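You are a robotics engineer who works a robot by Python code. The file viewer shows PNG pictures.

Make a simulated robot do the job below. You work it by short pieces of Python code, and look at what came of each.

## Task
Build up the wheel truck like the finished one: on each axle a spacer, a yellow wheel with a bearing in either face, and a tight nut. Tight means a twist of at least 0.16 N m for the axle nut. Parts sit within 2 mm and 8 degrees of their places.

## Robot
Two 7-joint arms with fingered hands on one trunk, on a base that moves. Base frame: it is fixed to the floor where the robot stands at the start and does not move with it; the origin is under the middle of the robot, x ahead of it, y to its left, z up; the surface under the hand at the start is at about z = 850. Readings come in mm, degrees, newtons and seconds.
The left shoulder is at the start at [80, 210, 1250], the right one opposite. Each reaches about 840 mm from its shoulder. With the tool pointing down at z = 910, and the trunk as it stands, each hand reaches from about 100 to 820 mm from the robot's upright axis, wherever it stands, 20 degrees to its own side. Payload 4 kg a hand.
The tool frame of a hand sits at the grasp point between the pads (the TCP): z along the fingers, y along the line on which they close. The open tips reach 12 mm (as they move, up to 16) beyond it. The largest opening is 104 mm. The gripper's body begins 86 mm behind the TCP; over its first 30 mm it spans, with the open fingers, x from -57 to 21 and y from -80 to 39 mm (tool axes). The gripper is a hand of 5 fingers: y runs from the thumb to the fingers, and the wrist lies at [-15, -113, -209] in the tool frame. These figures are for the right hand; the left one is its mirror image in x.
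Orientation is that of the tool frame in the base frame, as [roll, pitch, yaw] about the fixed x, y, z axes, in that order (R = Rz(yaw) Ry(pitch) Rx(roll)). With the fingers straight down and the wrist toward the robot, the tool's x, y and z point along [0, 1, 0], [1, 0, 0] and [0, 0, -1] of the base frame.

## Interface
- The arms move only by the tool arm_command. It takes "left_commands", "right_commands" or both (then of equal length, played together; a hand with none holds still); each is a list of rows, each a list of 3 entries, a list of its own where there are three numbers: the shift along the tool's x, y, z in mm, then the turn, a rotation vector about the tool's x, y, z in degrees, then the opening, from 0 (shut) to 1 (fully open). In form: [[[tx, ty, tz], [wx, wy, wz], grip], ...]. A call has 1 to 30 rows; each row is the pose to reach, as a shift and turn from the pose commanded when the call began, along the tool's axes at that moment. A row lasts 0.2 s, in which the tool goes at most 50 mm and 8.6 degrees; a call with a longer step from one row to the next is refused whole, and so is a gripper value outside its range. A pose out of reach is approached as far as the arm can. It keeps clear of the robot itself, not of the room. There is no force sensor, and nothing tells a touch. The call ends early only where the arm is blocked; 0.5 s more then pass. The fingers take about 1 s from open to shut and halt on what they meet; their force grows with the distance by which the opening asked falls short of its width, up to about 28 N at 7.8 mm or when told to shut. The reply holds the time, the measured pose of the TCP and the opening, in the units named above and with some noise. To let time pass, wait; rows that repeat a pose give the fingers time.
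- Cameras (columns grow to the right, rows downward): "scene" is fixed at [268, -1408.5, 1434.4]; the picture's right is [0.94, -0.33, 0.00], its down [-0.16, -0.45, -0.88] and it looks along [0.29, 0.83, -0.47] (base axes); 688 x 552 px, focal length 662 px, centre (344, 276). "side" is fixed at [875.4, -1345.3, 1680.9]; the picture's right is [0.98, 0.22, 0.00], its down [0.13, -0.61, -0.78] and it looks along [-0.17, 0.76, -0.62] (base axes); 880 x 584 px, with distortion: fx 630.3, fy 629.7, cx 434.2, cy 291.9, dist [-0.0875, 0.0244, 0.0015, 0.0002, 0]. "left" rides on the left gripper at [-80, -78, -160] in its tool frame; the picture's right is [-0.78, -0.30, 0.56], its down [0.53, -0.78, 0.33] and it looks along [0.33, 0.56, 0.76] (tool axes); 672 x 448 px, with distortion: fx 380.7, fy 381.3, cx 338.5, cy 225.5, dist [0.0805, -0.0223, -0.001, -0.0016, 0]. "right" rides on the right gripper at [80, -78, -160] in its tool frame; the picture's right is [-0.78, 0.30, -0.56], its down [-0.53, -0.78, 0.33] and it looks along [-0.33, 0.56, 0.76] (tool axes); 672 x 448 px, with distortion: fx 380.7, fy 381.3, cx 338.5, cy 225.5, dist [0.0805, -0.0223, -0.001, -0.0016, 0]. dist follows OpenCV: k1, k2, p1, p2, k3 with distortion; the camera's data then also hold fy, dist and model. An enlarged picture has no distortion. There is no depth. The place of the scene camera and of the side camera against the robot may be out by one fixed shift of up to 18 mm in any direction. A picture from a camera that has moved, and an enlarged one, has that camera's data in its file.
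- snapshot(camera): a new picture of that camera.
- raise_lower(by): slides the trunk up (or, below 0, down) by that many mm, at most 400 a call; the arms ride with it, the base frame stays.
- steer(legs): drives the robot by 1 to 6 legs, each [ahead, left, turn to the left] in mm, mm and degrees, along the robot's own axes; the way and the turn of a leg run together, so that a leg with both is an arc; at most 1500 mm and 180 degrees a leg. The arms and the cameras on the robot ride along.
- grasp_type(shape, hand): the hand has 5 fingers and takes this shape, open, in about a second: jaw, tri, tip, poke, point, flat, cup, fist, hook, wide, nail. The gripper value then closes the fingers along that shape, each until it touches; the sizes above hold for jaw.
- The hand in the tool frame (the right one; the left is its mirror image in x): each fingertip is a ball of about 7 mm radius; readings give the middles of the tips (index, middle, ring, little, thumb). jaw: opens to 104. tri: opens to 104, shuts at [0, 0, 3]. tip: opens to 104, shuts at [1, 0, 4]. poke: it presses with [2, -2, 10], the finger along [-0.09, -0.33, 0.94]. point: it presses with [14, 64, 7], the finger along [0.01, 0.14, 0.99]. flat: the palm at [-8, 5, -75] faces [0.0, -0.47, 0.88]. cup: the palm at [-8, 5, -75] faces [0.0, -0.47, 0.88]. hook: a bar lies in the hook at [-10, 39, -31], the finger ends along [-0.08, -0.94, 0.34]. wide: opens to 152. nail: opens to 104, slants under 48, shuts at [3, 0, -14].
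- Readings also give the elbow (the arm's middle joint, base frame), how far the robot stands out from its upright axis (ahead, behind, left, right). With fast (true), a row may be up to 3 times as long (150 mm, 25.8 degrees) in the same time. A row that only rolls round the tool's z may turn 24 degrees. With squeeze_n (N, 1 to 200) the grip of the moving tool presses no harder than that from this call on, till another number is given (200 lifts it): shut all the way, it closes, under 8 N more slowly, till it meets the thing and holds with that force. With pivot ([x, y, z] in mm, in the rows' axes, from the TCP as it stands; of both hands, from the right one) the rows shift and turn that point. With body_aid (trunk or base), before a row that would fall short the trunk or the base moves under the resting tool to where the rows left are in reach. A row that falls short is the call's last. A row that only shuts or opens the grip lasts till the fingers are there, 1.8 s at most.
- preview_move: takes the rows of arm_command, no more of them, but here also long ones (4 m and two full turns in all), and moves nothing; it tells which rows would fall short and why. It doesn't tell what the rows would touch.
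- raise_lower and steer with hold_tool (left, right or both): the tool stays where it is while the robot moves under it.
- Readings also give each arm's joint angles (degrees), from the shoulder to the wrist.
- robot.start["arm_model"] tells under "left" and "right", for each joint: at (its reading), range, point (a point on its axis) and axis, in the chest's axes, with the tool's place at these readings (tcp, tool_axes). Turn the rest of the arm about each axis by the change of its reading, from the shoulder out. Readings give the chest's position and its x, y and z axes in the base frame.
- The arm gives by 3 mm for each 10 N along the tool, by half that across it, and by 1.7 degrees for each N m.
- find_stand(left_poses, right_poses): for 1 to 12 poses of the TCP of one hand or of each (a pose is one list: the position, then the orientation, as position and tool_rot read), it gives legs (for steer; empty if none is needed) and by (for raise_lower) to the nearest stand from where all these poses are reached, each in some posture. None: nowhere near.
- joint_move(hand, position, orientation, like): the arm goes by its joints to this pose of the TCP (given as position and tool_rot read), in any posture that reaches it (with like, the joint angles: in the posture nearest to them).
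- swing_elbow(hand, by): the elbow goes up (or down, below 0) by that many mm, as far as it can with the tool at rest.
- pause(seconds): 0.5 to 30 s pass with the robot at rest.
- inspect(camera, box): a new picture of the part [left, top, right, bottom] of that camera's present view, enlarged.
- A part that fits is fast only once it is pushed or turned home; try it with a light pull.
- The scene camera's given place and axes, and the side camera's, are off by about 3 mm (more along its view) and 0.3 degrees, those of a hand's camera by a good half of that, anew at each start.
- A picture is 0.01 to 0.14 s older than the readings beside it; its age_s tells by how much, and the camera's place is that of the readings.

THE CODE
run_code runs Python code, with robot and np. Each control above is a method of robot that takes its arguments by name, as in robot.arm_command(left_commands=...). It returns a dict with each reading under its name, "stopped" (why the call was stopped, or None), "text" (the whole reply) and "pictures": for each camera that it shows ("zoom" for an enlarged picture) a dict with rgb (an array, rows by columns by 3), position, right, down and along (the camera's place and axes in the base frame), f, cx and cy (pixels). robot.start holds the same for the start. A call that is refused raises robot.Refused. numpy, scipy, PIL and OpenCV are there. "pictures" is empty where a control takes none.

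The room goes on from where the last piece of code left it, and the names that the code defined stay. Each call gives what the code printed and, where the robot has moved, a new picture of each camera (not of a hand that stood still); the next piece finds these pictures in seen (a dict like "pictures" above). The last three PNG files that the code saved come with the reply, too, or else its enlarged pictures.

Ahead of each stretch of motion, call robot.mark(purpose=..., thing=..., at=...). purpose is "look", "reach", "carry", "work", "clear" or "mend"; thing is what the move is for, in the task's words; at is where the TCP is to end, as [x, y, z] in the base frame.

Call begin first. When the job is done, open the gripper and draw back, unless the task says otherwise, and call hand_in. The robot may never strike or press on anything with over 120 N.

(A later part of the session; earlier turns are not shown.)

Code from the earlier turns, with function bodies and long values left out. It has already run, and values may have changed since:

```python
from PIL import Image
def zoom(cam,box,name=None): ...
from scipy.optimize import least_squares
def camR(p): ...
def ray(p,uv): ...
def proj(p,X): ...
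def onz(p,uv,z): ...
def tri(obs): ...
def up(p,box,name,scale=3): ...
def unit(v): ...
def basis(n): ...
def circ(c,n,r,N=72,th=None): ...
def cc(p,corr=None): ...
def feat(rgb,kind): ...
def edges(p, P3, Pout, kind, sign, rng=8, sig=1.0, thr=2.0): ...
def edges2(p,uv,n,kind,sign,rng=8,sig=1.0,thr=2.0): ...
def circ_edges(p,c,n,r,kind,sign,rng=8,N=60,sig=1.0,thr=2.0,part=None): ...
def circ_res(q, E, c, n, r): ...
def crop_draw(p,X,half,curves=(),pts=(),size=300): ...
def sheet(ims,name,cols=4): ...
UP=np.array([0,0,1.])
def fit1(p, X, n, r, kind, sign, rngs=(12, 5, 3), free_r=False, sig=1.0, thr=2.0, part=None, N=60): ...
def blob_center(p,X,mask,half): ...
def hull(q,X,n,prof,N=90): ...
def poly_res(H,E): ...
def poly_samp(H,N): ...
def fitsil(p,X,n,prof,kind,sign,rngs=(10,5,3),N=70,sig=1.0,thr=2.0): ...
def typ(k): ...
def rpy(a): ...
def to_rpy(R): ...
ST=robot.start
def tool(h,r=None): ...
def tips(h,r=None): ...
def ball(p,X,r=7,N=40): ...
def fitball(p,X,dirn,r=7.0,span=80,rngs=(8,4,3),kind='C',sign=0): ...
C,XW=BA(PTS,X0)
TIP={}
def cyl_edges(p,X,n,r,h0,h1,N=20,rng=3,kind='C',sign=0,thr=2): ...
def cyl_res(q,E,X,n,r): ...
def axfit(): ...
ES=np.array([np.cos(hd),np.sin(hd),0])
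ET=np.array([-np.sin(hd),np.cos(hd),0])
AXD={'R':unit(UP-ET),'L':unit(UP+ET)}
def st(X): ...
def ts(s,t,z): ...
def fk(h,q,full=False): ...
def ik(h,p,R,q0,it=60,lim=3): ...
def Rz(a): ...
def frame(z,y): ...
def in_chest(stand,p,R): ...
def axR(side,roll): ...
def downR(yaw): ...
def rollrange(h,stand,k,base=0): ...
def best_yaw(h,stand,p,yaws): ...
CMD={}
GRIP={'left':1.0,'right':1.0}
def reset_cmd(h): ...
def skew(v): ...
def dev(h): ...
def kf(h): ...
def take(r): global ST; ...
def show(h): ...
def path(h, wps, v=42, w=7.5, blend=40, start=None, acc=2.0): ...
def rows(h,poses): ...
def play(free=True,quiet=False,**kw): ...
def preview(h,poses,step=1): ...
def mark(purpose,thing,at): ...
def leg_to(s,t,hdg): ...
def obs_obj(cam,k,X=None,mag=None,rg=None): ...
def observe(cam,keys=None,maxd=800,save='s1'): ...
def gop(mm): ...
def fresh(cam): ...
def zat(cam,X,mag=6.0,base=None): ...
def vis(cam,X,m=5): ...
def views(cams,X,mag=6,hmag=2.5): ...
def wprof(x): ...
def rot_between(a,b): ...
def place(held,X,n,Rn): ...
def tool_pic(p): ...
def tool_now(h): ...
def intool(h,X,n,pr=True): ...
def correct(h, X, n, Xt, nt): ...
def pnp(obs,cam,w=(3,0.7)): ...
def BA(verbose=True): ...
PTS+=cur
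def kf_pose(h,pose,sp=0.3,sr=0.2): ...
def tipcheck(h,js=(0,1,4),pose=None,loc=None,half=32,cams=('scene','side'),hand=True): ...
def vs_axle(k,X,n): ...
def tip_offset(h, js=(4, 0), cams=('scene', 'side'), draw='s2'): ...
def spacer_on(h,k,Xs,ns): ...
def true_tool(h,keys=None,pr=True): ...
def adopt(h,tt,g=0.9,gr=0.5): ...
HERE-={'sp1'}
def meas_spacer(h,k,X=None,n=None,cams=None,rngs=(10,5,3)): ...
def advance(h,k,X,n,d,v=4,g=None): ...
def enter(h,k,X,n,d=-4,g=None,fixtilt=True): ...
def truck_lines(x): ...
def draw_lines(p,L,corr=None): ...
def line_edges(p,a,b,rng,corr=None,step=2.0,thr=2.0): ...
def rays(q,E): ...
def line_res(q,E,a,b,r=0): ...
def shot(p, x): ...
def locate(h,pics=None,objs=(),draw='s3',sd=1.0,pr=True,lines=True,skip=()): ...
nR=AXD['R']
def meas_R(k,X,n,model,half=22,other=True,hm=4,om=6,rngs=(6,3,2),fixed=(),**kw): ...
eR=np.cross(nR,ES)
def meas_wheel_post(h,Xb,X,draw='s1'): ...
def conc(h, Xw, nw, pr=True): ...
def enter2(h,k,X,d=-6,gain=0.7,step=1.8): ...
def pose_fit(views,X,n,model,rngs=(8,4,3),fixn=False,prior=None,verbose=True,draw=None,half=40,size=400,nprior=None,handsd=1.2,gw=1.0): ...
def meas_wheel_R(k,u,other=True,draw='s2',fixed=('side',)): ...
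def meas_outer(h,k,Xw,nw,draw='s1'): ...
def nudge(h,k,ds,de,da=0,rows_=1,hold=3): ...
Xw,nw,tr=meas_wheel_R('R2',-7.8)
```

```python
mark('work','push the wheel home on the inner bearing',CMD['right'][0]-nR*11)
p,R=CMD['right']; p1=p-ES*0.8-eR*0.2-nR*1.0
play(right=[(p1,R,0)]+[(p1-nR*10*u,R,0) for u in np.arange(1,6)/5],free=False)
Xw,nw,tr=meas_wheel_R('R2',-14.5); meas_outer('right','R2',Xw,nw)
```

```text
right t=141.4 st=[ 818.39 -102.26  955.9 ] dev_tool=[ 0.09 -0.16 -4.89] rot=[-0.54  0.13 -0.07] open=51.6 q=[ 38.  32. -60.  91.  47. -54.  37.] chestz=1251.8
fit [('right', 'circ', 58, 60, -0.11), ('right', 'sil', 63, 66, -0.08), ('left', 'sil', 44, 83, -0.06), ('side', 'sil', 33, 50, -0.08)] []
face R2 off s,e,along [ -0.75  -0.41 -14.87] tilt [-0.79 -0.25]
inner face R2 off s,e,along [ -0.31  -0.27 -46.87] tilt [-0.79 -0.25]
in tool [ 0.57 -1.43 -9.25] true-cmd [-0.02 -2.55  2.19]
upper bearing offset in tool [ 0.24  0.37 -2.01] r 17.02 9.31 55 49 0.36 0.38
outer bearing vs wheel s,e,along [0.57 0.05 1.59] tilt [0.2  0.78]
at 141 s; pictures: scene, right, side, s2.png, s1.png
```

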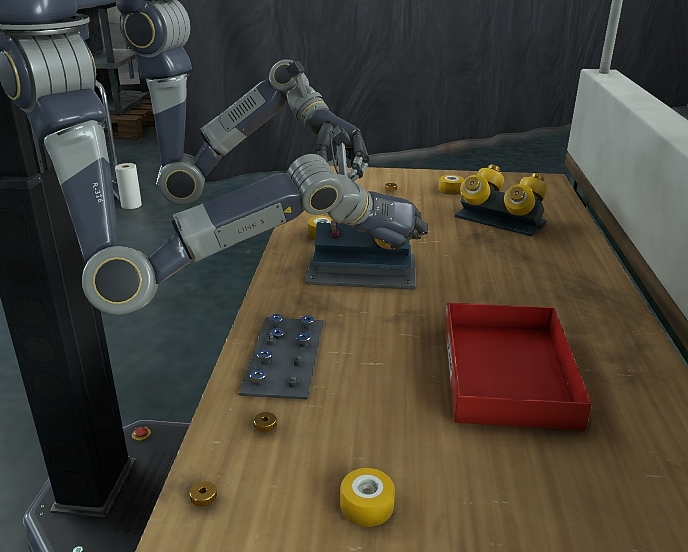

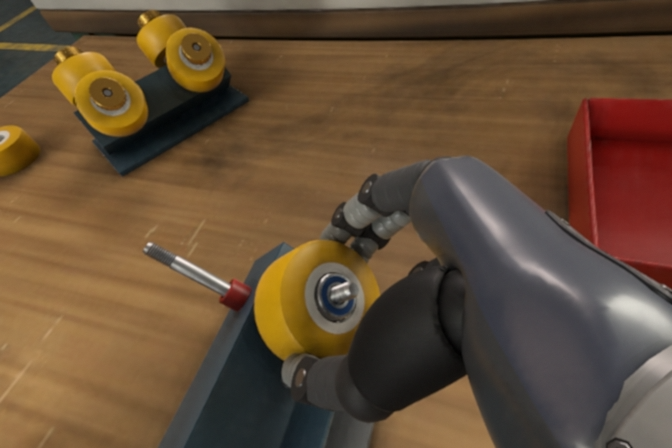

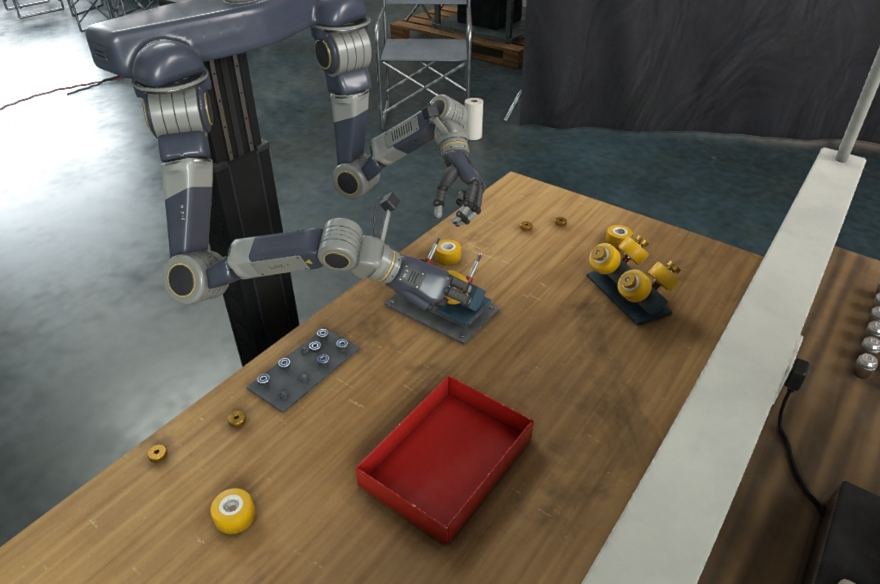

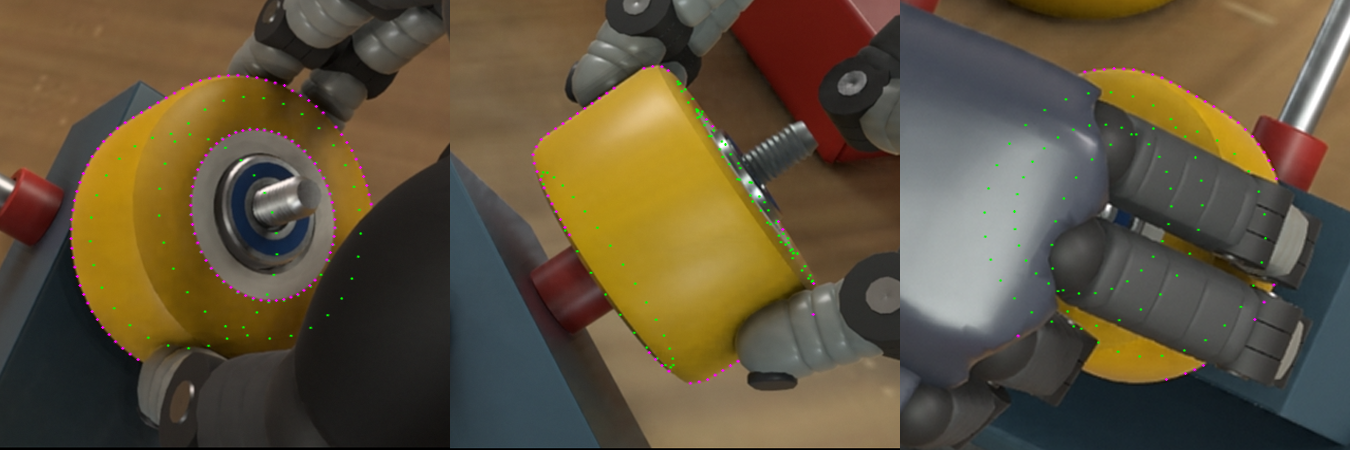

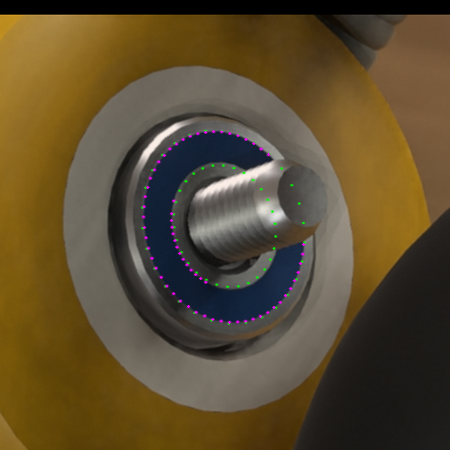

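```python
pr,Rr_=CMD['right']; pu=pr+nR*3
mark('clear','yellow wheel on the far right axle',pu+nR*55); play(right=[(pu,Rr_,0),(pu,Rr_,0.74)],free=False)
Xw,nw,tr=meas_wheel_R('R2',-14.8); adopt('right',tr)
pr,Rr_=CMD['right']; RN=downR(-30); gN=XW['n2']+[0,0,-0.4]-RN[:,1]*0.8
P=path('right',[(pr+nR*70,Rr_,0.74),(gN+[0,0,85]+ET*25,RN,0.44),(gN+[0,0,25],RN,0.42)],blend=[25,45])
print(np.array([st(a[0]) for a in P])); r=preview('right',P+[(gN,RN,.42)])
if 'every row' in r['text']:
    mark('reach','nut',P[-1][0]); play(right=P)
    tr=true_tool('right',['n2','b6','b4']); sheet(tipcheck('right',pose=tr,half=45),'s2',3)
```

```text
right t=143.0 st=[ 818.19 -100.6   955.3 ] dev_tool=[ 0.84 -0.34 -0.29] rot=[-0.44  0.03 -0.07] open=77.6 q=[ 38.  32. -60.  91.  47. -54.  38.] chestz=1251.3
fit [('right', 'circ', 54, 55, -0.1), ('right', 'sil', 74, 78, -0.07), ('left', 'sil', 69, 97, -0.06), ('side', 'sil', 27, 47, -0.08)] []
face R2 off s,e,along [ -0.21  -0.58 -14.84] tilt [ 0.26 -0.58]
inner face R2 off s,e,along [ -0.36  -0.26 -46.84] tilt [ 0.26 -0.58]
in tool [-0.48 -1.18 -9.77] true-cmd [0.21 0.53 0.32]
upper bearing offset in tool [ 0.41  0.08 -2.01] r 17.05 9.34 48 51 0.39 0.32
[[ 818.72 -107.66  961.93]
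 [ 818.72 -129.08  983.36]
 [ 812.11 -164.   1001.11]
 [ 795.61 -201.29  995.61]
 [ 778.89 -238.41  989.33]
 [ 762.16 -275.53  983.06]
 [ 745.44 -312.65  976.78]
 [ 728.72 -349.77  970.5 ]
 [ 711.99 -386.88  964.22]
 [ 695.27 -424.    957.94]
 [ 679.12 -460.83  949.5 ]
 [ 669.56 -491.07  924.25]
 [ 668.5  -504.53  897.22]
 [ 668.5  -508.41  887.9 ]]
every row is in reach
right fingertips at the last pose, as now bent (base frame): [[434.0, -770.0, 861.0], [420.0, -782.0, 861.0], [377.0, -749.0, 922.0], [366.0, -754.0, 928.0], [373.0, -701.0, 861.0]]
right t=146.4 st=[ 666.88 -508.91  890.3 ] dev_tool=[-1.24 -1.17 -2.4 ] rot=[ 0.2  -0.1  -0.22] open=43.9 q=[ 94.  15. -63. 108.  13. -77.   2.] chestz=1251.8
b6 [-0.8   0.29 -0.01]; n2 [-0.87 -0.03  0.09]; 
right true-cmd [-0.59 -0.57 -0.5 ] [ 0.18  0.08 -0.18] true-read [ 0.06 -0.28 -1.29] sd [0.26 0.23 0.16] 2
at 146 s; pictures: scene, right, side, s2.png
```

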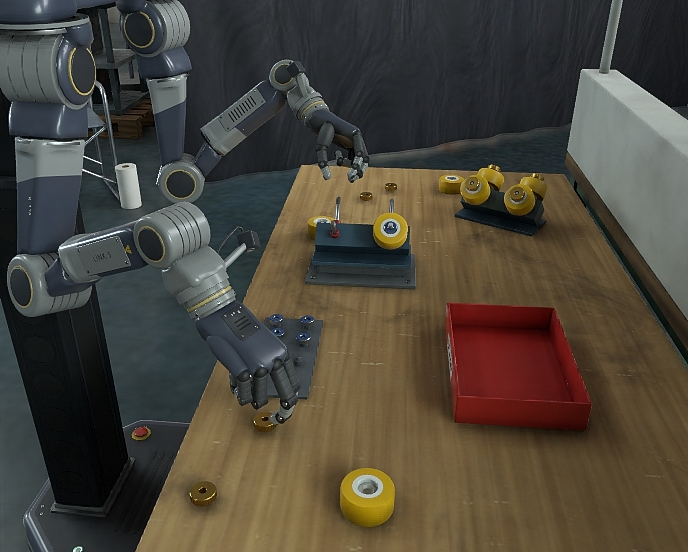

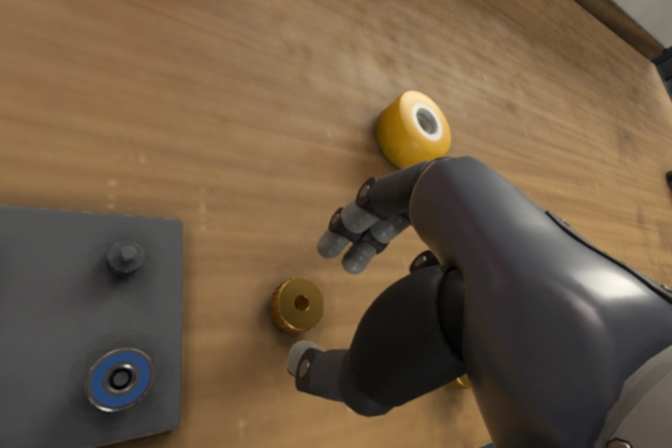

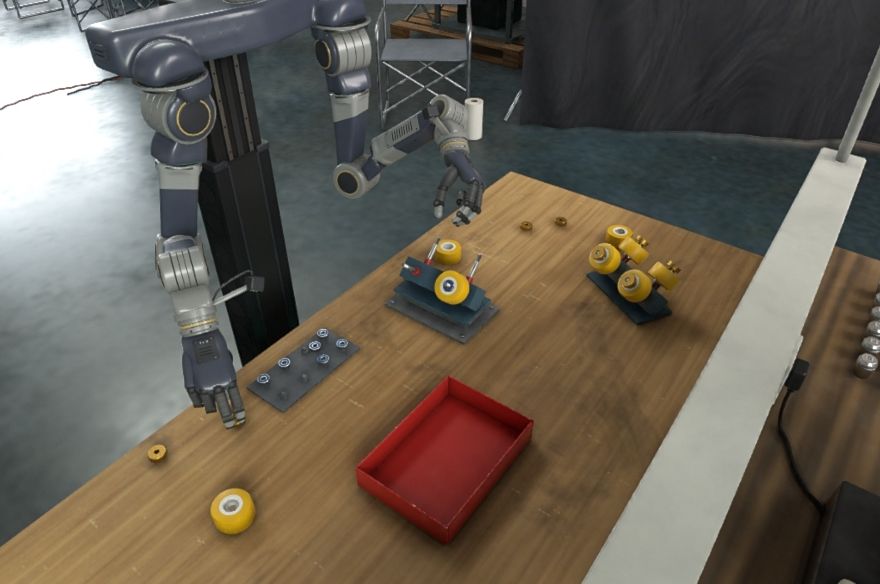

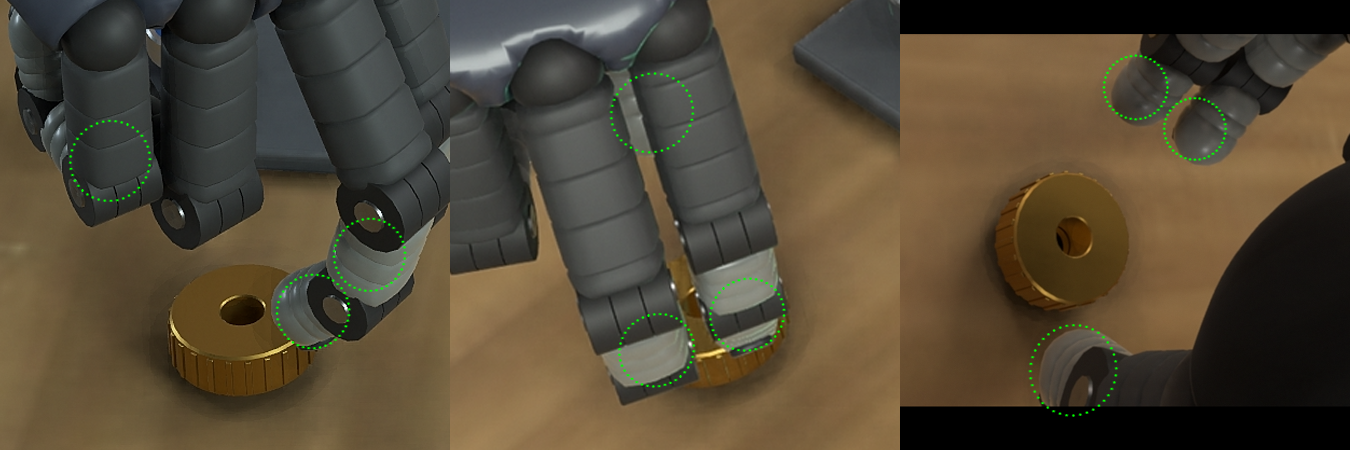

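```python
adopt('right',tr); z=zat('right',XW['n2']-[0,0,4],6); q=cc(z)
F=fit1(z,XW['n2'],UP,4.4,'C',0,(12,5,3),True); X=F['X']; print('hole',F['r'],F['n'],F['rms'])
G=fit1(z,X,UP,14.4,'C',0,(4,3),True); print('top',G['r'],G['n'],G['rms'],G['X']-X)
NPROF=[(14.4,0),(15.05,-0.7),(15.05,-9.3),(14.4,-10)]
NMODEL=[('circ',F['r'],0,'C',0,3),('sil',NPROF,'C',0,2)]
Xn,nn=pose_fit([shot(z,np.zeros(6))],X,UP,NMODEL,rngs=(4,3),gw=1,draw='s1',half=22,size=700); print(Xn-X,np.degrees(nn[:2]))
mark('reach','nut',gN); play(right=path('right',[(gN,RN,0.38)],v=12),free=False); play(right=[(gN,RN,0.0)],squeeze_n=12,free=False); print(ST['right_fingertips'])
HERE.discard('n2')
V=views(['scene','side','right'],XW['n2'],hmag=4)
Xn,nn=pose_fit(V,XW['n2'],UP,NMODEL,rngs=(8,4,3),gw=5,draw='s2',half=28); p,R=CMD['right']; HN=(R.T@(Xn-p),R.T@nn); print(HN)
for a0 in(-90,-70):
    P=[(TIP['R2']+nR*60,axR('R',a0),0)]+[(TIP['R2']+nR*12,axR('R',a),0) for a in range(a0,151,20)]
    r=preview('right',P)
```

```text
hole 4.3807843338218655 51 0.2348495704133673
top 14.471552586410628 42 0.37978663777075955 [-0.03  0.12 -0.07]
fit [('right', 'circ', 60, 60, 0.07), ('right', 'sil', 73, 100, -0.15)] []
[-0.35 -2.24 -3.9 ] [2.24 0.83]
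right t=147.6 st=[ 669.93 -508.64  865.2 ] dev_tool=[ 0.52  1.35 -2.31] rot=[ 0.2  -0.1  -0.22] open=40.3 q=[ 90.   9. -56. 105.  10. -73.  -3.] chestz=1251.7
right t=149.3 st=[ 670.12 -508.56  865.3 ] dev_tool=[ 0.68  1.47 -2.41] rot=[ 0.2  -0.1  -0.22] open=23.0 q=[ 90.   9. -56. 105.  10. -73.  -3.] chestz=1251.7
[[9.3, 18.5, 3.7], [-8.8, 19.2, 4.4], [-24.9, -6.9, -61.8], [-36.2, -7.4, -66.3], [-0.2, -18.6, 3.0]]
fit [('scene', 'circ', 31, 43, -0.02), ('scene', 'sil', 39, 64, -0.13), ('side', 'circ', 14, 39, -0.07), ('side', 'sil', 22, 50, -0.06), ('right', 'circ', 46, 55, -0.01), ('right', 'sil', 59, 84, -0.12)] [[-0.35 -0.76 -4.57]]
(array([-1.02,  3.58, -2.15]), array([ 0.03,  0.05, -1.  ]))
every row is in reach
right fingertips at the last pose, as now bent (base frame): [[682.0, -455.0, 966.0], [677.0, -441.0, 977.0], [679.0, -472.0, 1042.0], [676.0, -467.0, 1053.0], [713.0, -450.0, 985.0]]
every row is in reach
right fingertips at the last pose, as now bent (base frame): [[682.0, -455.0, 966.0], [677.0, -441.0, 977.0], [679.0, -472.0, 1042.0], [676.0, -467.0, 1053.0], [713.0, -450.0, 985.0]]
at 149 s; pictures: scene, right, side, s1.png, s2.png
```

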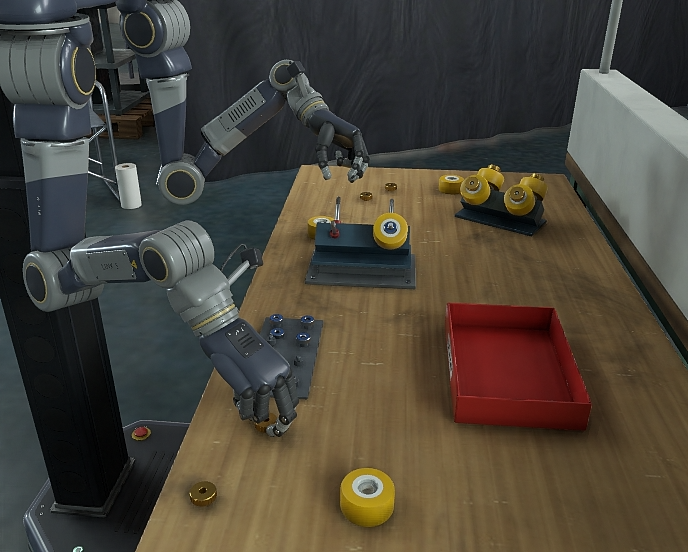

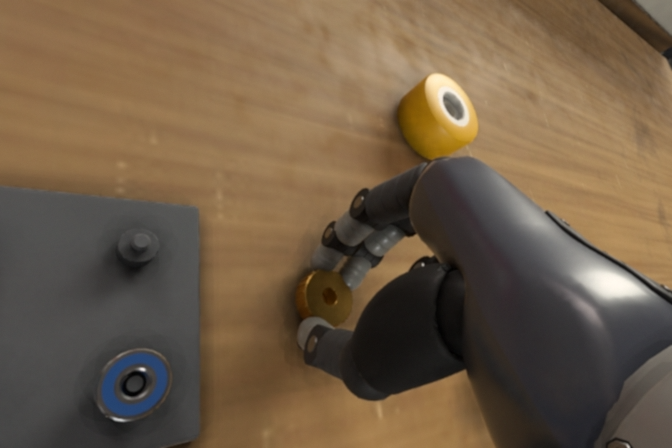

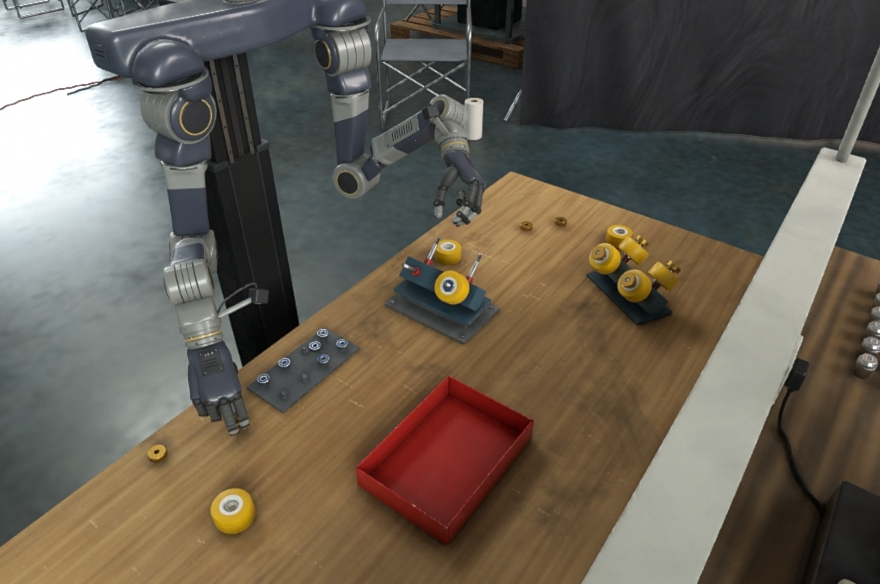

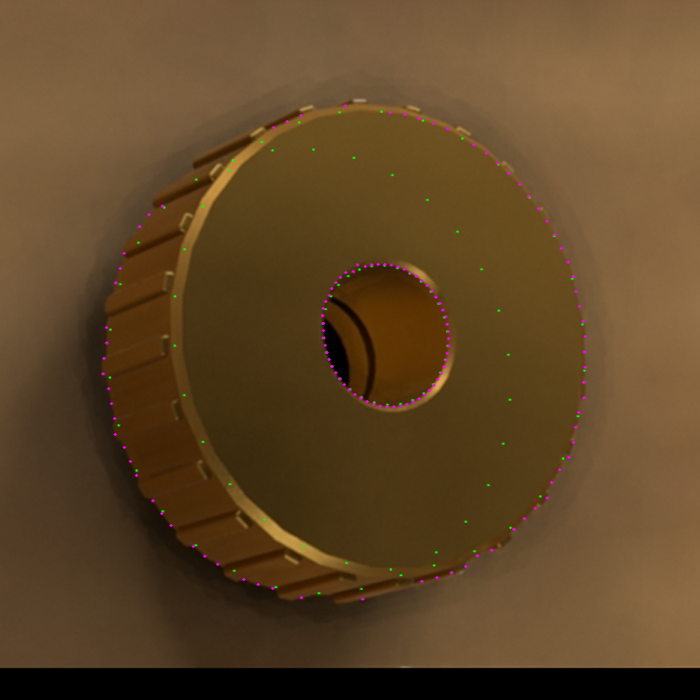

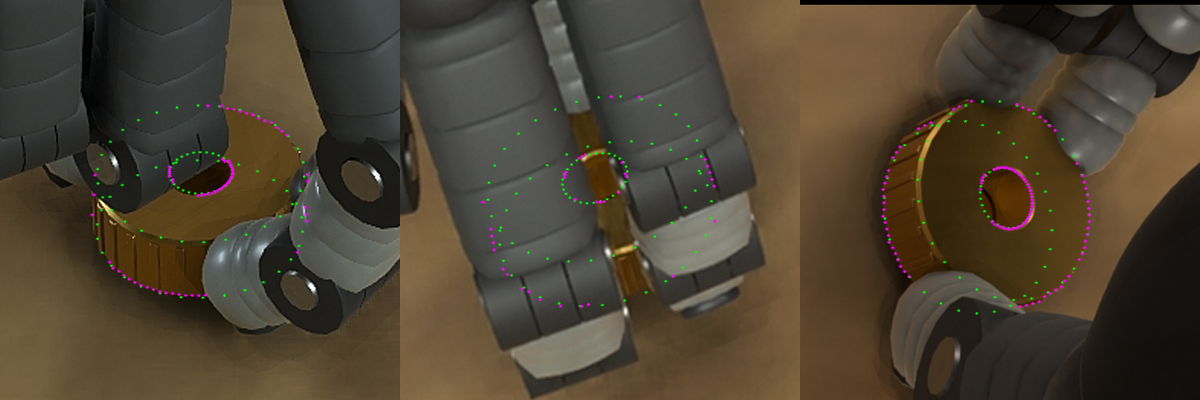

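```python
import inspect as _ins
r=robot.snapshot(camera='side'); Image.fromarray(r['pictures']['side']['rgb']).save('s1.png')
r=robot.snapshot(camera='right'); Image.fromarray(r['pictures']['right']['rgb']).save('s2.png')
p,R=CMD['right']; ims=[]
for cam in ('scene','side','right'):
    z=zat(cam,p,6 if cam!='right' else 4); s=z['f']/((p-z['position'])@z['along'])
    ims.append(crop_draw(z,p+R[:,2]*4,32*s,[],[],450))
sheet(ims,'s3',3)
print(st(p),GRIP,HN)
print([ (k,st(v)) for k,v in XW.items()],HERE)
```

```text
[ 668.5  -508.41  862.9 ] {'left': 0.3, 'right': 0.0} (array([-1.02,  3.58, -2.15]), array([ 0.03,  0.05, -1.  ]))
[('b0', array([ 643.12, -274.29,  870.66])), ('b1', array([ 693.12, -274.23,  870.66])), ('b2', array([ 649.41, -302.85,  862.61])), ('b3', array([ 693.18, -324.25,  870.66])), ('b4', array([ 643.27, -374.28,  870.66])), ('b5', array([ 693.25, -374.21,  870.66])), ('b6', array([ 643.32, -424.29,  870.66])), ('b7', array([ 693.32, -424.22,  870.66])), ('n1', array([ 622.43, -635.  ,  863.3 ])), ('n2', array([ 669.19, -508.81,  863.3 ])), ('n3', array([756.14, 301.65, 863.3 ])), ('n4', array([813.03, 370.28, 863.3 ])), ('sp1', array([ 751.49, -190.71,  855.54])), ('sp2', array([621.62, -23.67, 855.54])), ('sp3', array([876.1 ,  85.36, 855.54])), ('sp4', array([716.14, 374.54, 855.54])), ('wA', array([ 807.06, -629.26,  881.55])), ('wB', array([674.48,  91.58, 881.55])), ('wC', array([959.56, 383.12, 881.55])), ('wD', array([1137.03,  466.97,  881.55])), ('sp5', array([637.  ,  35.62, 855.54])), ('wD2', array([ 693.38, -273.09,  897.53]))] {'b0', 'b2', 'n4', 'wC', 'b6', 'n1', 'wA', 'wB', 'b4', 'n3', 'b3'}
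at 149 s; pictures: s1.png, s2.png, s3.png
```

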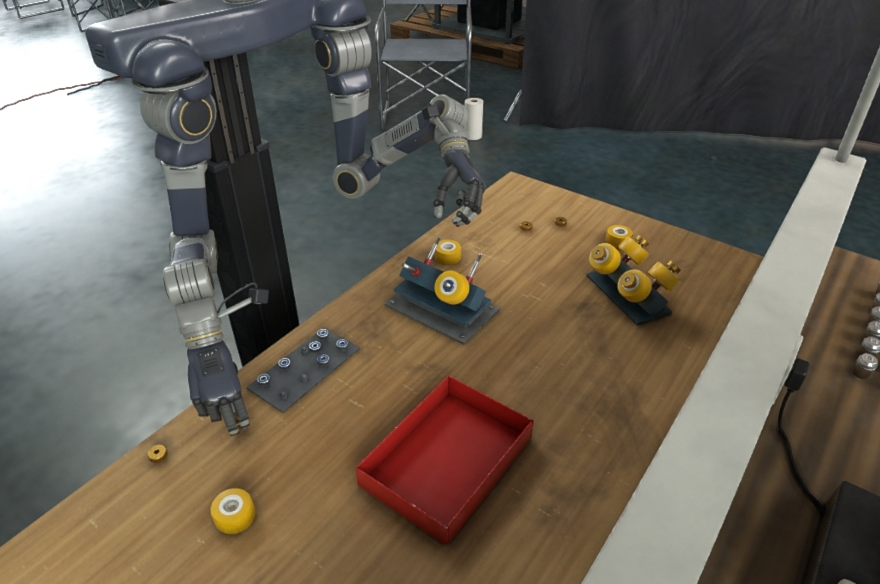

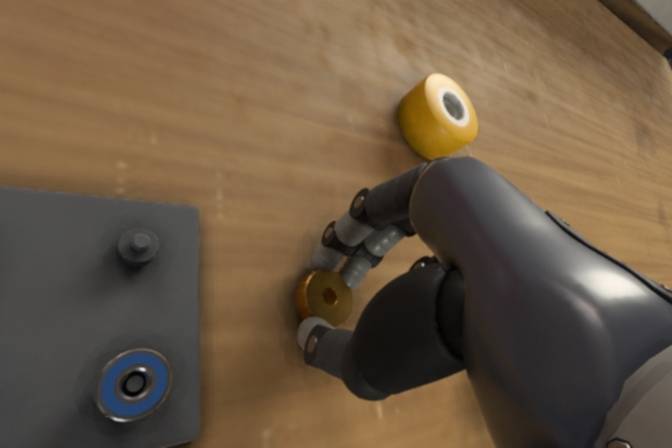

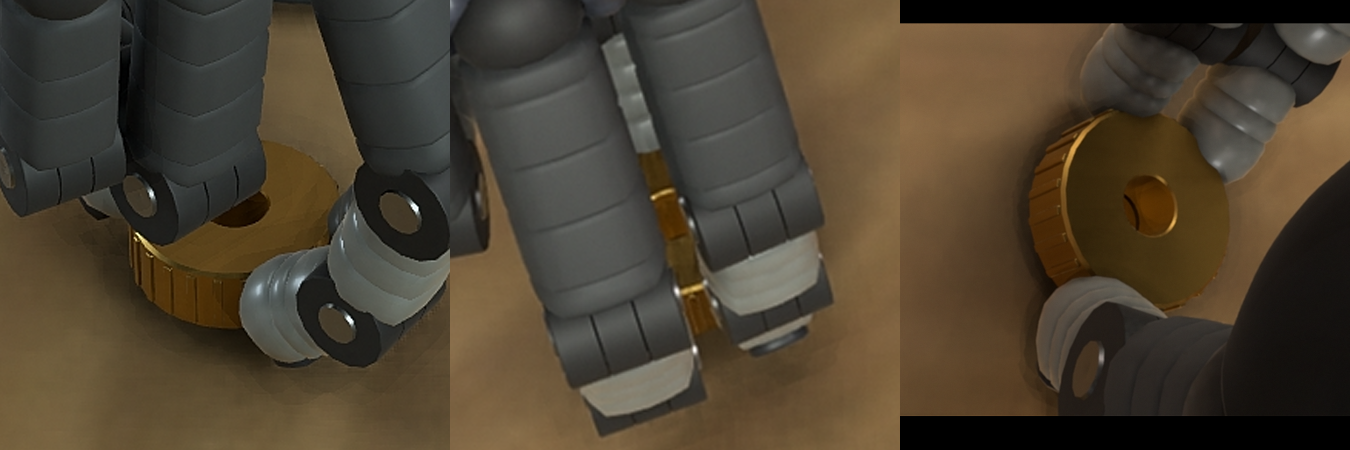

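```python
tt=true_tool('right',['b6','wA','b4'])
z=zat('right',XW['n2'],5); z['cam_']='right'
n0=len(PTS); observe('right',['b6','wA','b4']); ob=PTS[n0:]; del PTS[n0:]
x,sd,rm=pnp(ob,'right',(0.9,0.07)); print(x,sd)
zs=shot(z,x); zc=zat('scene',XW['n2'],6)
X=XW['n2'].copy()
ims=[]
for p in (zs,zc):
    F=fit1(p,X,UP,4.35,'C',0,(14,7,3),True)
    q=cc(p); 
    if F is not None:
        o,d=ray(q,proj(q,F['X'])); Y=o+d*(863.3-o[2])/d[2]; print(st(Y),F['r'],F['n'],F['rms'])
        if p is zs: Xh=Y
for p in (zs,zc):
    q=cc(p); s=q['f']/((X-q['position'])@q['along'])
    ims.append(crop_draw(p,Xh-UP*4,22*s,[circ(Xh,UP,4.35,24),circ(Xh,UP,14.2,40),circ(Xh-UP*9.3,UP,15,40),circ(Xh-UP*0.7,UP,15,40)],[],650))
sheet(ims,'s1',2)
print(tt[1].T@(Xh-tt[0]),tt[1].T@UP)
```

```text
b6 [ 0.01 -0.17  0.02]; wA [-0.4  -0.21  0.24]; 
right true-cmd [1.07 0.27 0.73] [ 0.12 -0.1  -0.14] true-read [-0.55  0.41 -1.68] sd [0.29 0.26 0.18] 2
b6 [ 0.01 -0.17  0.02]; wA [-0.4  -0.21  0.24]; 
[-0.17  0.1   0.02  0.04 -0.04 -0.07] [0.29 0.26 0.18 0.06 0.06 0.05]
[ 670.58 -509.7   863.3 ] 4.319868100804119 50 0.31760680891582643
[ 669.76 -507.8   863.3 ] 5.891006374179476 27 0.8522522292455091
[-0.85  1.66  0.32] [-0. -0. -1.]
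at 149 s; pictures: s1.png
```

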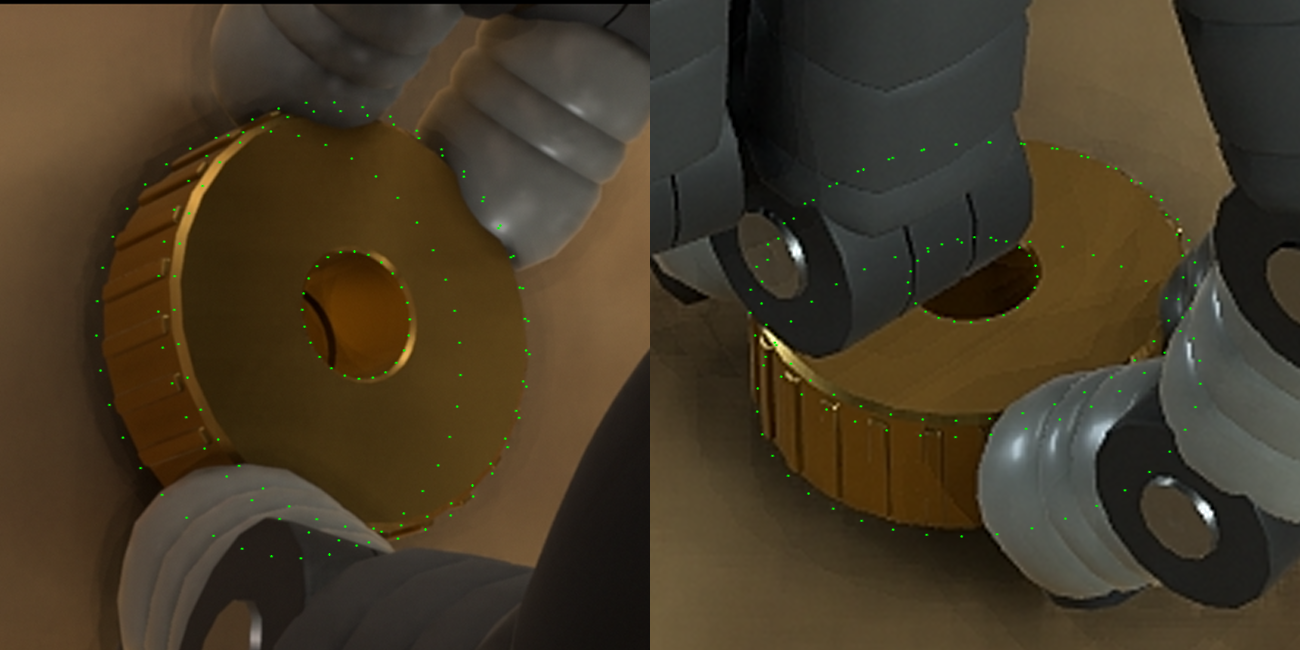

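```python
def mkprof(R,H,c=0.55): return [(R-c,0),(R,-c),(R,-H+c),(R-c,-H)]
par=np.array([0,0,14.55,9.6]); X0=Xh.copy()
for rg in (8,4,3):
    dat=[]
    for p in (zs,zc):
        q=cc(p); Xn=X0+np.r_[par[:2],0]; s=q['f']/((Xn-q['position'])@q['along'])
        uv,nn=poly_samp(hull(q,Xn,UP,mkprof(*par[2:])),160); E,_=edges2(p,uv,nn,'C',0,max(2.5,rg*s/5),1.0,2); dat.append((p,q,E,s))
    def f(y):
        r=np.concatenate([poly_res(hull(q,X0+np.r_[y[:2],0],UP,mkprof(*y[2:]),80),E)/s for p,q,E,s in dat]); c=0.15
        return np.r_[np.sign(r)*c*np.sqrt(np.log1p((r/c)**2)),y[:2]*0.5]
    par=least_squares(f,par).x; print(par)
ims=[]
for p,q,E,s in dat:
    Xn=X0+np.r_[par[:2],0]; r=poly_res(hull(q,Xn,UP,mkprof(*par[2:]),80),E)/s
    ims.append(crop_draw(p,Xn-UP*4,22*s,[circ(Xn,UP,4.35,24),circ(Xn,UP,par[2]-.55,40)],[E[np.abs(r)<0.25]],650))
sheet(ims,'s1',2)
# side look at free nuts for the profile
ims=[]
for k in('n1','n3'):
    for cam in ('scene','left'):
        if cam=='left' and not vis('left',XW[k],0): continue
        z=zat(cam,XW[k],6); s=z['f']/((XW[k]-z['position'])@z['along']); ims.append(crop_draw(z,XW[k]-UP*6,22*s,[],[],400))
sheet(ims,'s2',len(ims))
```

```text
[-0.14  0.15 14.6   9.42]
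[-0.12  0.16 14.61  9.41]
[-0.12  0.15 14.61  9.42]
at 149 s; pictures: s1.png, s2.png
```

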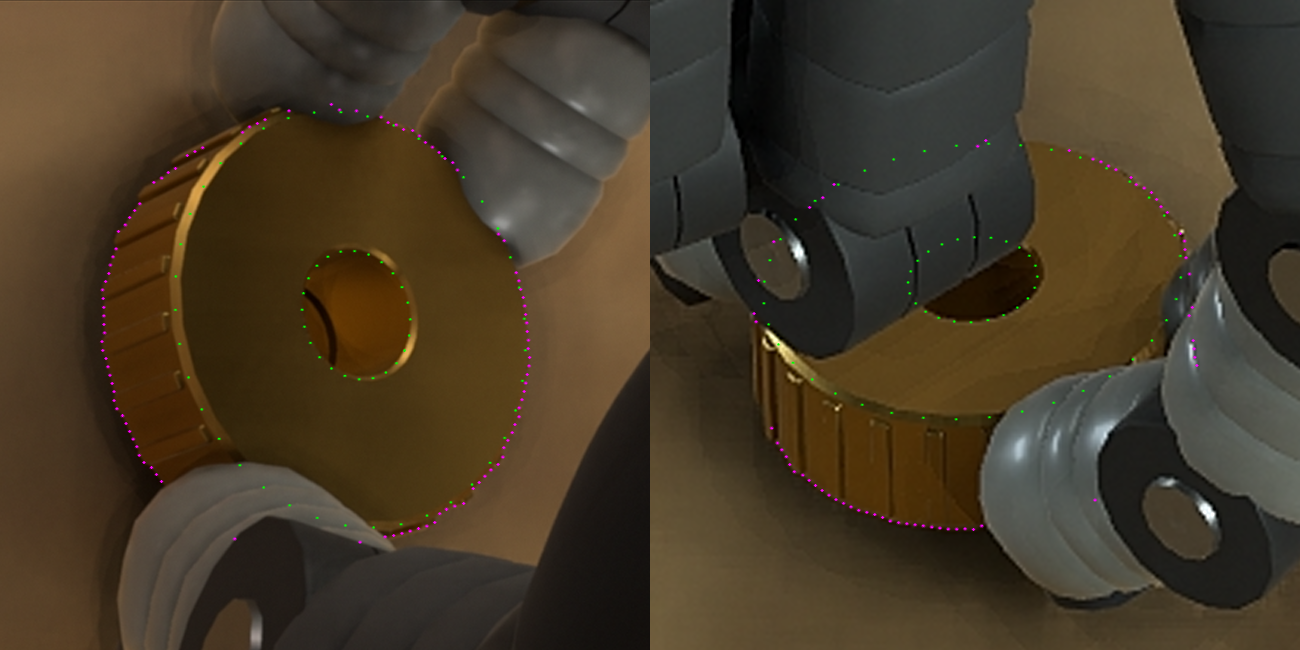

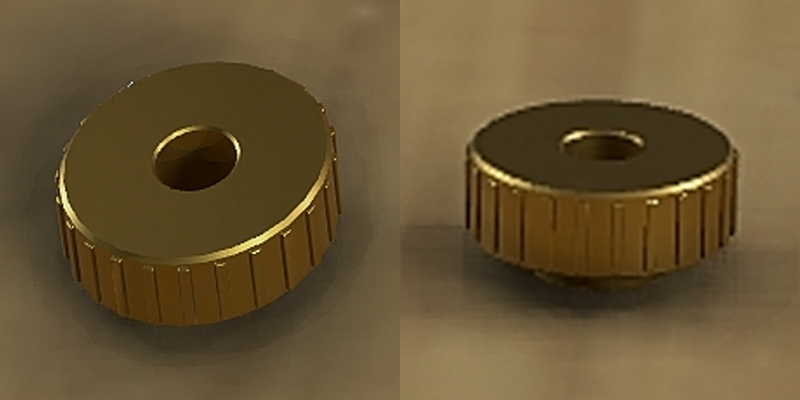

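```python
NPROF=mkprof(14.68,9.5); NMODEL=[('circ',4.38,0,'C',0,3),('sil',NPROF,'C',0,2)]
Xn=X0+np.r_[par[:2],0]; HN=(tt[1].T@(Xn-tt[0]),np.array([0,0,-1.])); print(HN)
ROLL0=-75
ph,Rh=place(HN,TIP['R2']+nR*(13.7+7.5),nR,axR('R',ROLL0))
p,R=CMD['right']
P=path('right',[(p+UP*55,R,None),(ph+nR*50,Rh,None),(ph,Rh,None)],v=42,w=7.5,blend=[35,30])
print(len(P)); preview('right',P)
for i in range(0,len(P),2): print(st(P[i][0]))
```

```text
(array([-0.85,  1.47,  0.32]), array([ 0.,  0., -1.]))
19
every row is in reach
right fingertips at the last pose, as now bent (base frame): [[694.0, -441.0, 998.0], [709.0, -450.0, 995.0], [690.0, -515.0, 1021.0], [696.0, -525.0, 1022.0], [683.0, -465.0, 973.0]]
[ 668.5  -508.41  872.92]
[ 679.16 -484.01  924.9 ]
[ 698.63 -439.45  939.07]
[ 718.09 -394.89  952.75]
[ 737.55 -350.33  966.43]
[ 757.02 -305.77  980.11]
[ 776.48 -261.21  993.79]
[ 795.95 -216.65 1007.47]
[ 815.1  -164.21 1012.36]
[ 816.67 -133.86  986.68]
at 149 s; pictures: scene, side
```

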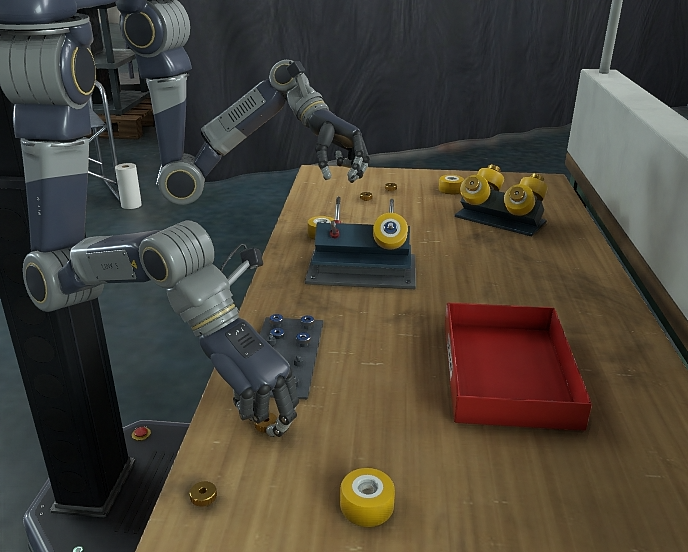

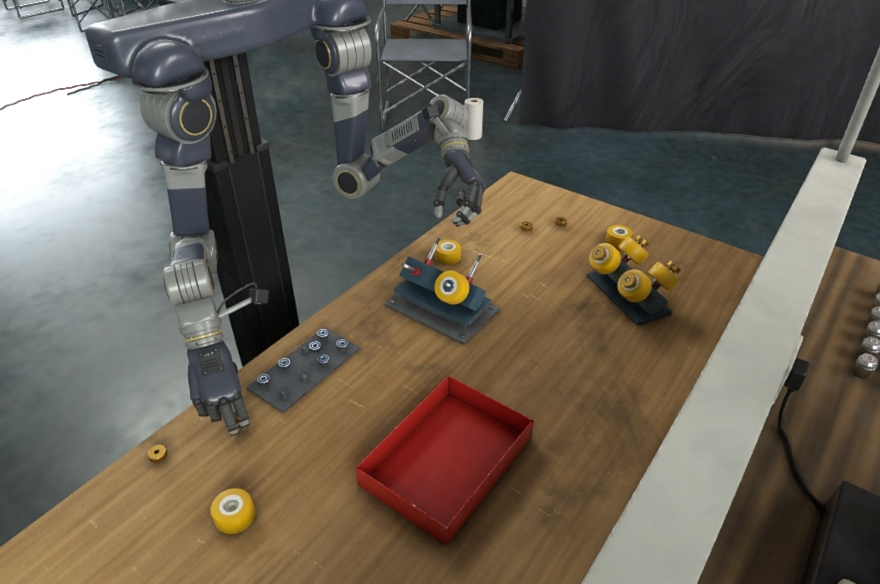

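```python
mark('carry','axle nut',ph); HERE.discard('n2')
r=play(right=P+[P[-1]])
X=CMD['right'][0]+CMD['right'][1]@HN[0]
Xn,nn_,tr=meas_R('R2',X,nR,NMODEL,half=26,hm=4,om=6,gw=6,fixed=('side','scene'))
vs_axle('R2',Xn,nn_); vs_axle('R2',Xn-nn_*13.7,nn_)
```

```text
right t=153.8 st=[ 819.11 -135.06  985.7 ] dev_tool=[-2.75 -0.86 -0.17] rot=[ 0.05  0.28 -0.07] open=23.8 q=[ 32.  44. -46.  59. 111. -76. -75.] chestz=1250.3
right shot [-0.25 -1.13 -3.91  0.08  0.23  0.02] sd [0.22 0.2  0.11] {'ridge': 66, 'sideR': 36, 'sideL': 1, 'endnR': 9, 'endfL': 6, 'R1': 14, 'L1': 6, 'L2': 19, 'tL2': 4, 'tR1': 13, 'endfR': 5} true-cmd [-0.33 -5.46  1.12]
left shot [ 0.46 -0.4  -0.31  0.12  0.08  0.01] sd [0.18 0.19 0.11] {'ridge': 76, 'sideR': 74, 'sideL': 65, 'endnR': 12, 'endnL': 13, 'R1': 13, 'L1': 24, 'tL1': 8, 'tR1': 19, 'endfR': 12, 'endfL': 10, 'L2': 21, 'tL2': 9} true-cmd [-0.2   0.4  -0.82]
fit [('right', 'circ', 9, 21, -0.07), ('right', 'sil', 20, 39, -0.06), ('left', 'sil', 54, 79, -0.05), ('side', 'sil', 18, 35, -0.06), ('scene', 'circ', 9, 20, -0.07), ('scene', 'sil', 3, 12, -0.07)] []
in tool [-1.12  4.14  4.28] [ 0.02 -0.01 -1.  ]
R2 off s,e,along [ 1.81 -1.25 21.93] tilt [-1.37 -0.13]
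R2 off s,e,along [ 2.14 -1.22  8.23] tilt [-1.37 -0.13]
at 154 s; pictures: scene, right, side, s2.png
```

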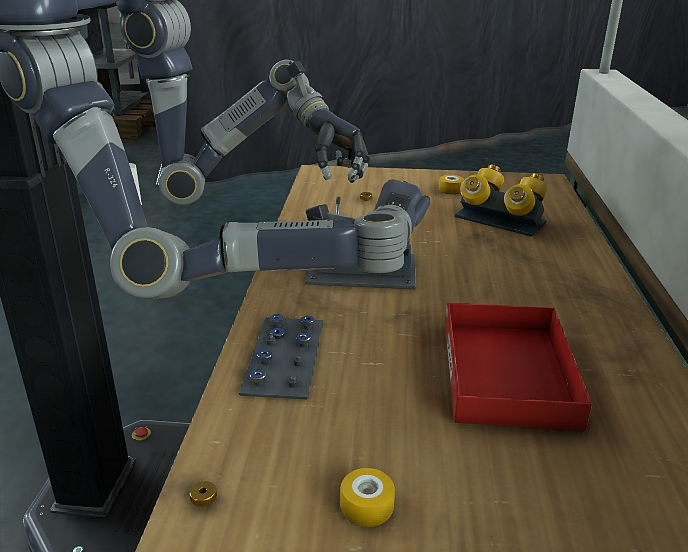

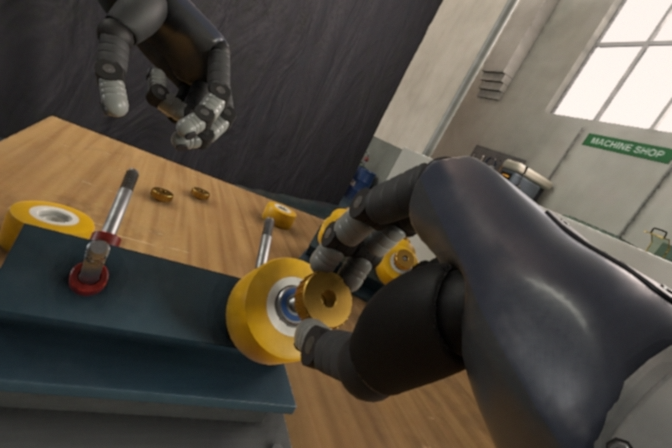

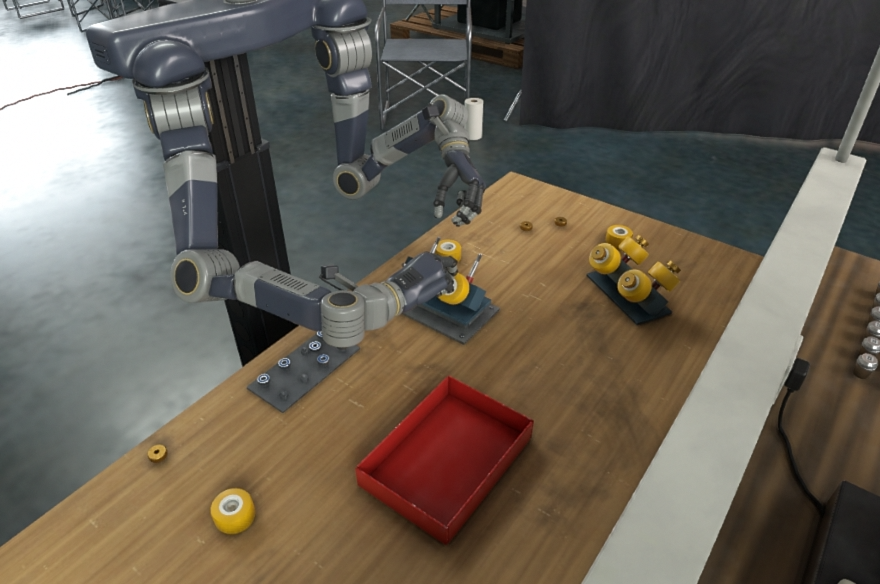

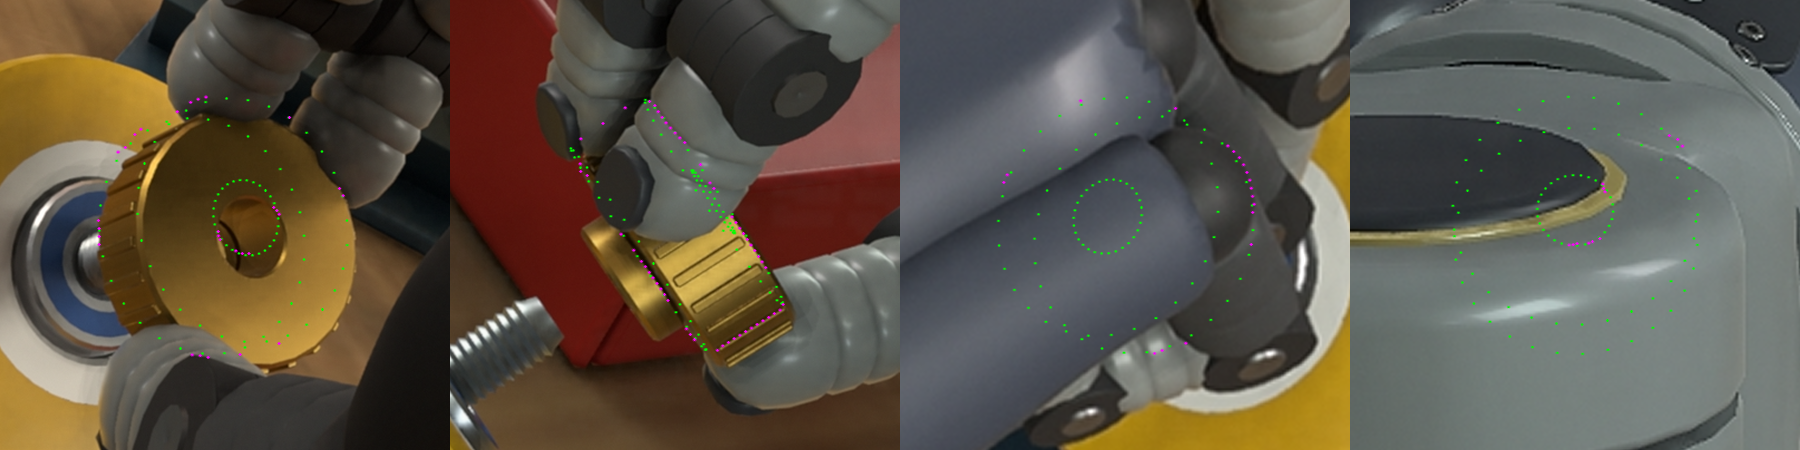

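```python
def meas_nut(h,k,held,sd=2.0,draw='s2',fixed=(),other=True,rngs=(7,4,2),ldraw=None,**kw):
    o='left' if h=='right' else 'right'
    xr,tr=locate(h,draw=ldraw,skip=[k],sd=sd); X=tr[0]+tr[1]@held[0]; n=tr[1]@held[1]; V=[shot(zat(h,X,4),xr)]
    if other: xl,tl=locate(o,draw=None,pr=False); V.append(shot(zat(o,X,6),xl))
    V+=views(fixed,X)
    X,n=pose_fit(V,X,n,NMODEL,rngs=rngs,draw=draw,half=26,size=520,gw=6,**kw); print('in tool',tr[1].T@(X-tr[0]),tr[1].T@n)
    vs_axle(k,X,n); vs_axle(k,X-n*13.7,n); return X,n,tr
Xn,nn_,tr=meas_nut('right','R2',HN,ldraw='s3')
```

```text
right shot [-0.24 -1.17 -3.97  0.08  0.23  0.01] sd [0.22 0.21 0.11] {'ridge': 66, 'sideR': 36, 'sideL': 2, 'endnR': 8, 'endfL': 7, 'R1': 15, 'L1': 3, 'L2': 17, 'tL2': 4, 'tL1': 1, 'tR1': 13, 'endfR': 5} true-cmd [-0.36 -5.51  1.17]
fit [('right', 'circ', 44, 57, -0.05), ('right', 'sil', 31, 74, -0.06), ('left', 'sil', 37, 58, -0.07)] []
in tool [-1.27  0.83  1.18] [-0.03 -0.15 -0.99]
R2 off s,e,along [ 1.07 -4.49 25.1 ] tilt [-0.7  -8.59]
R2 off s,e,along [ 1.24 -2.43 11.55] tilt [-0.7  -8.59]
at 154 s; pictures: s3.png, s2.png
```

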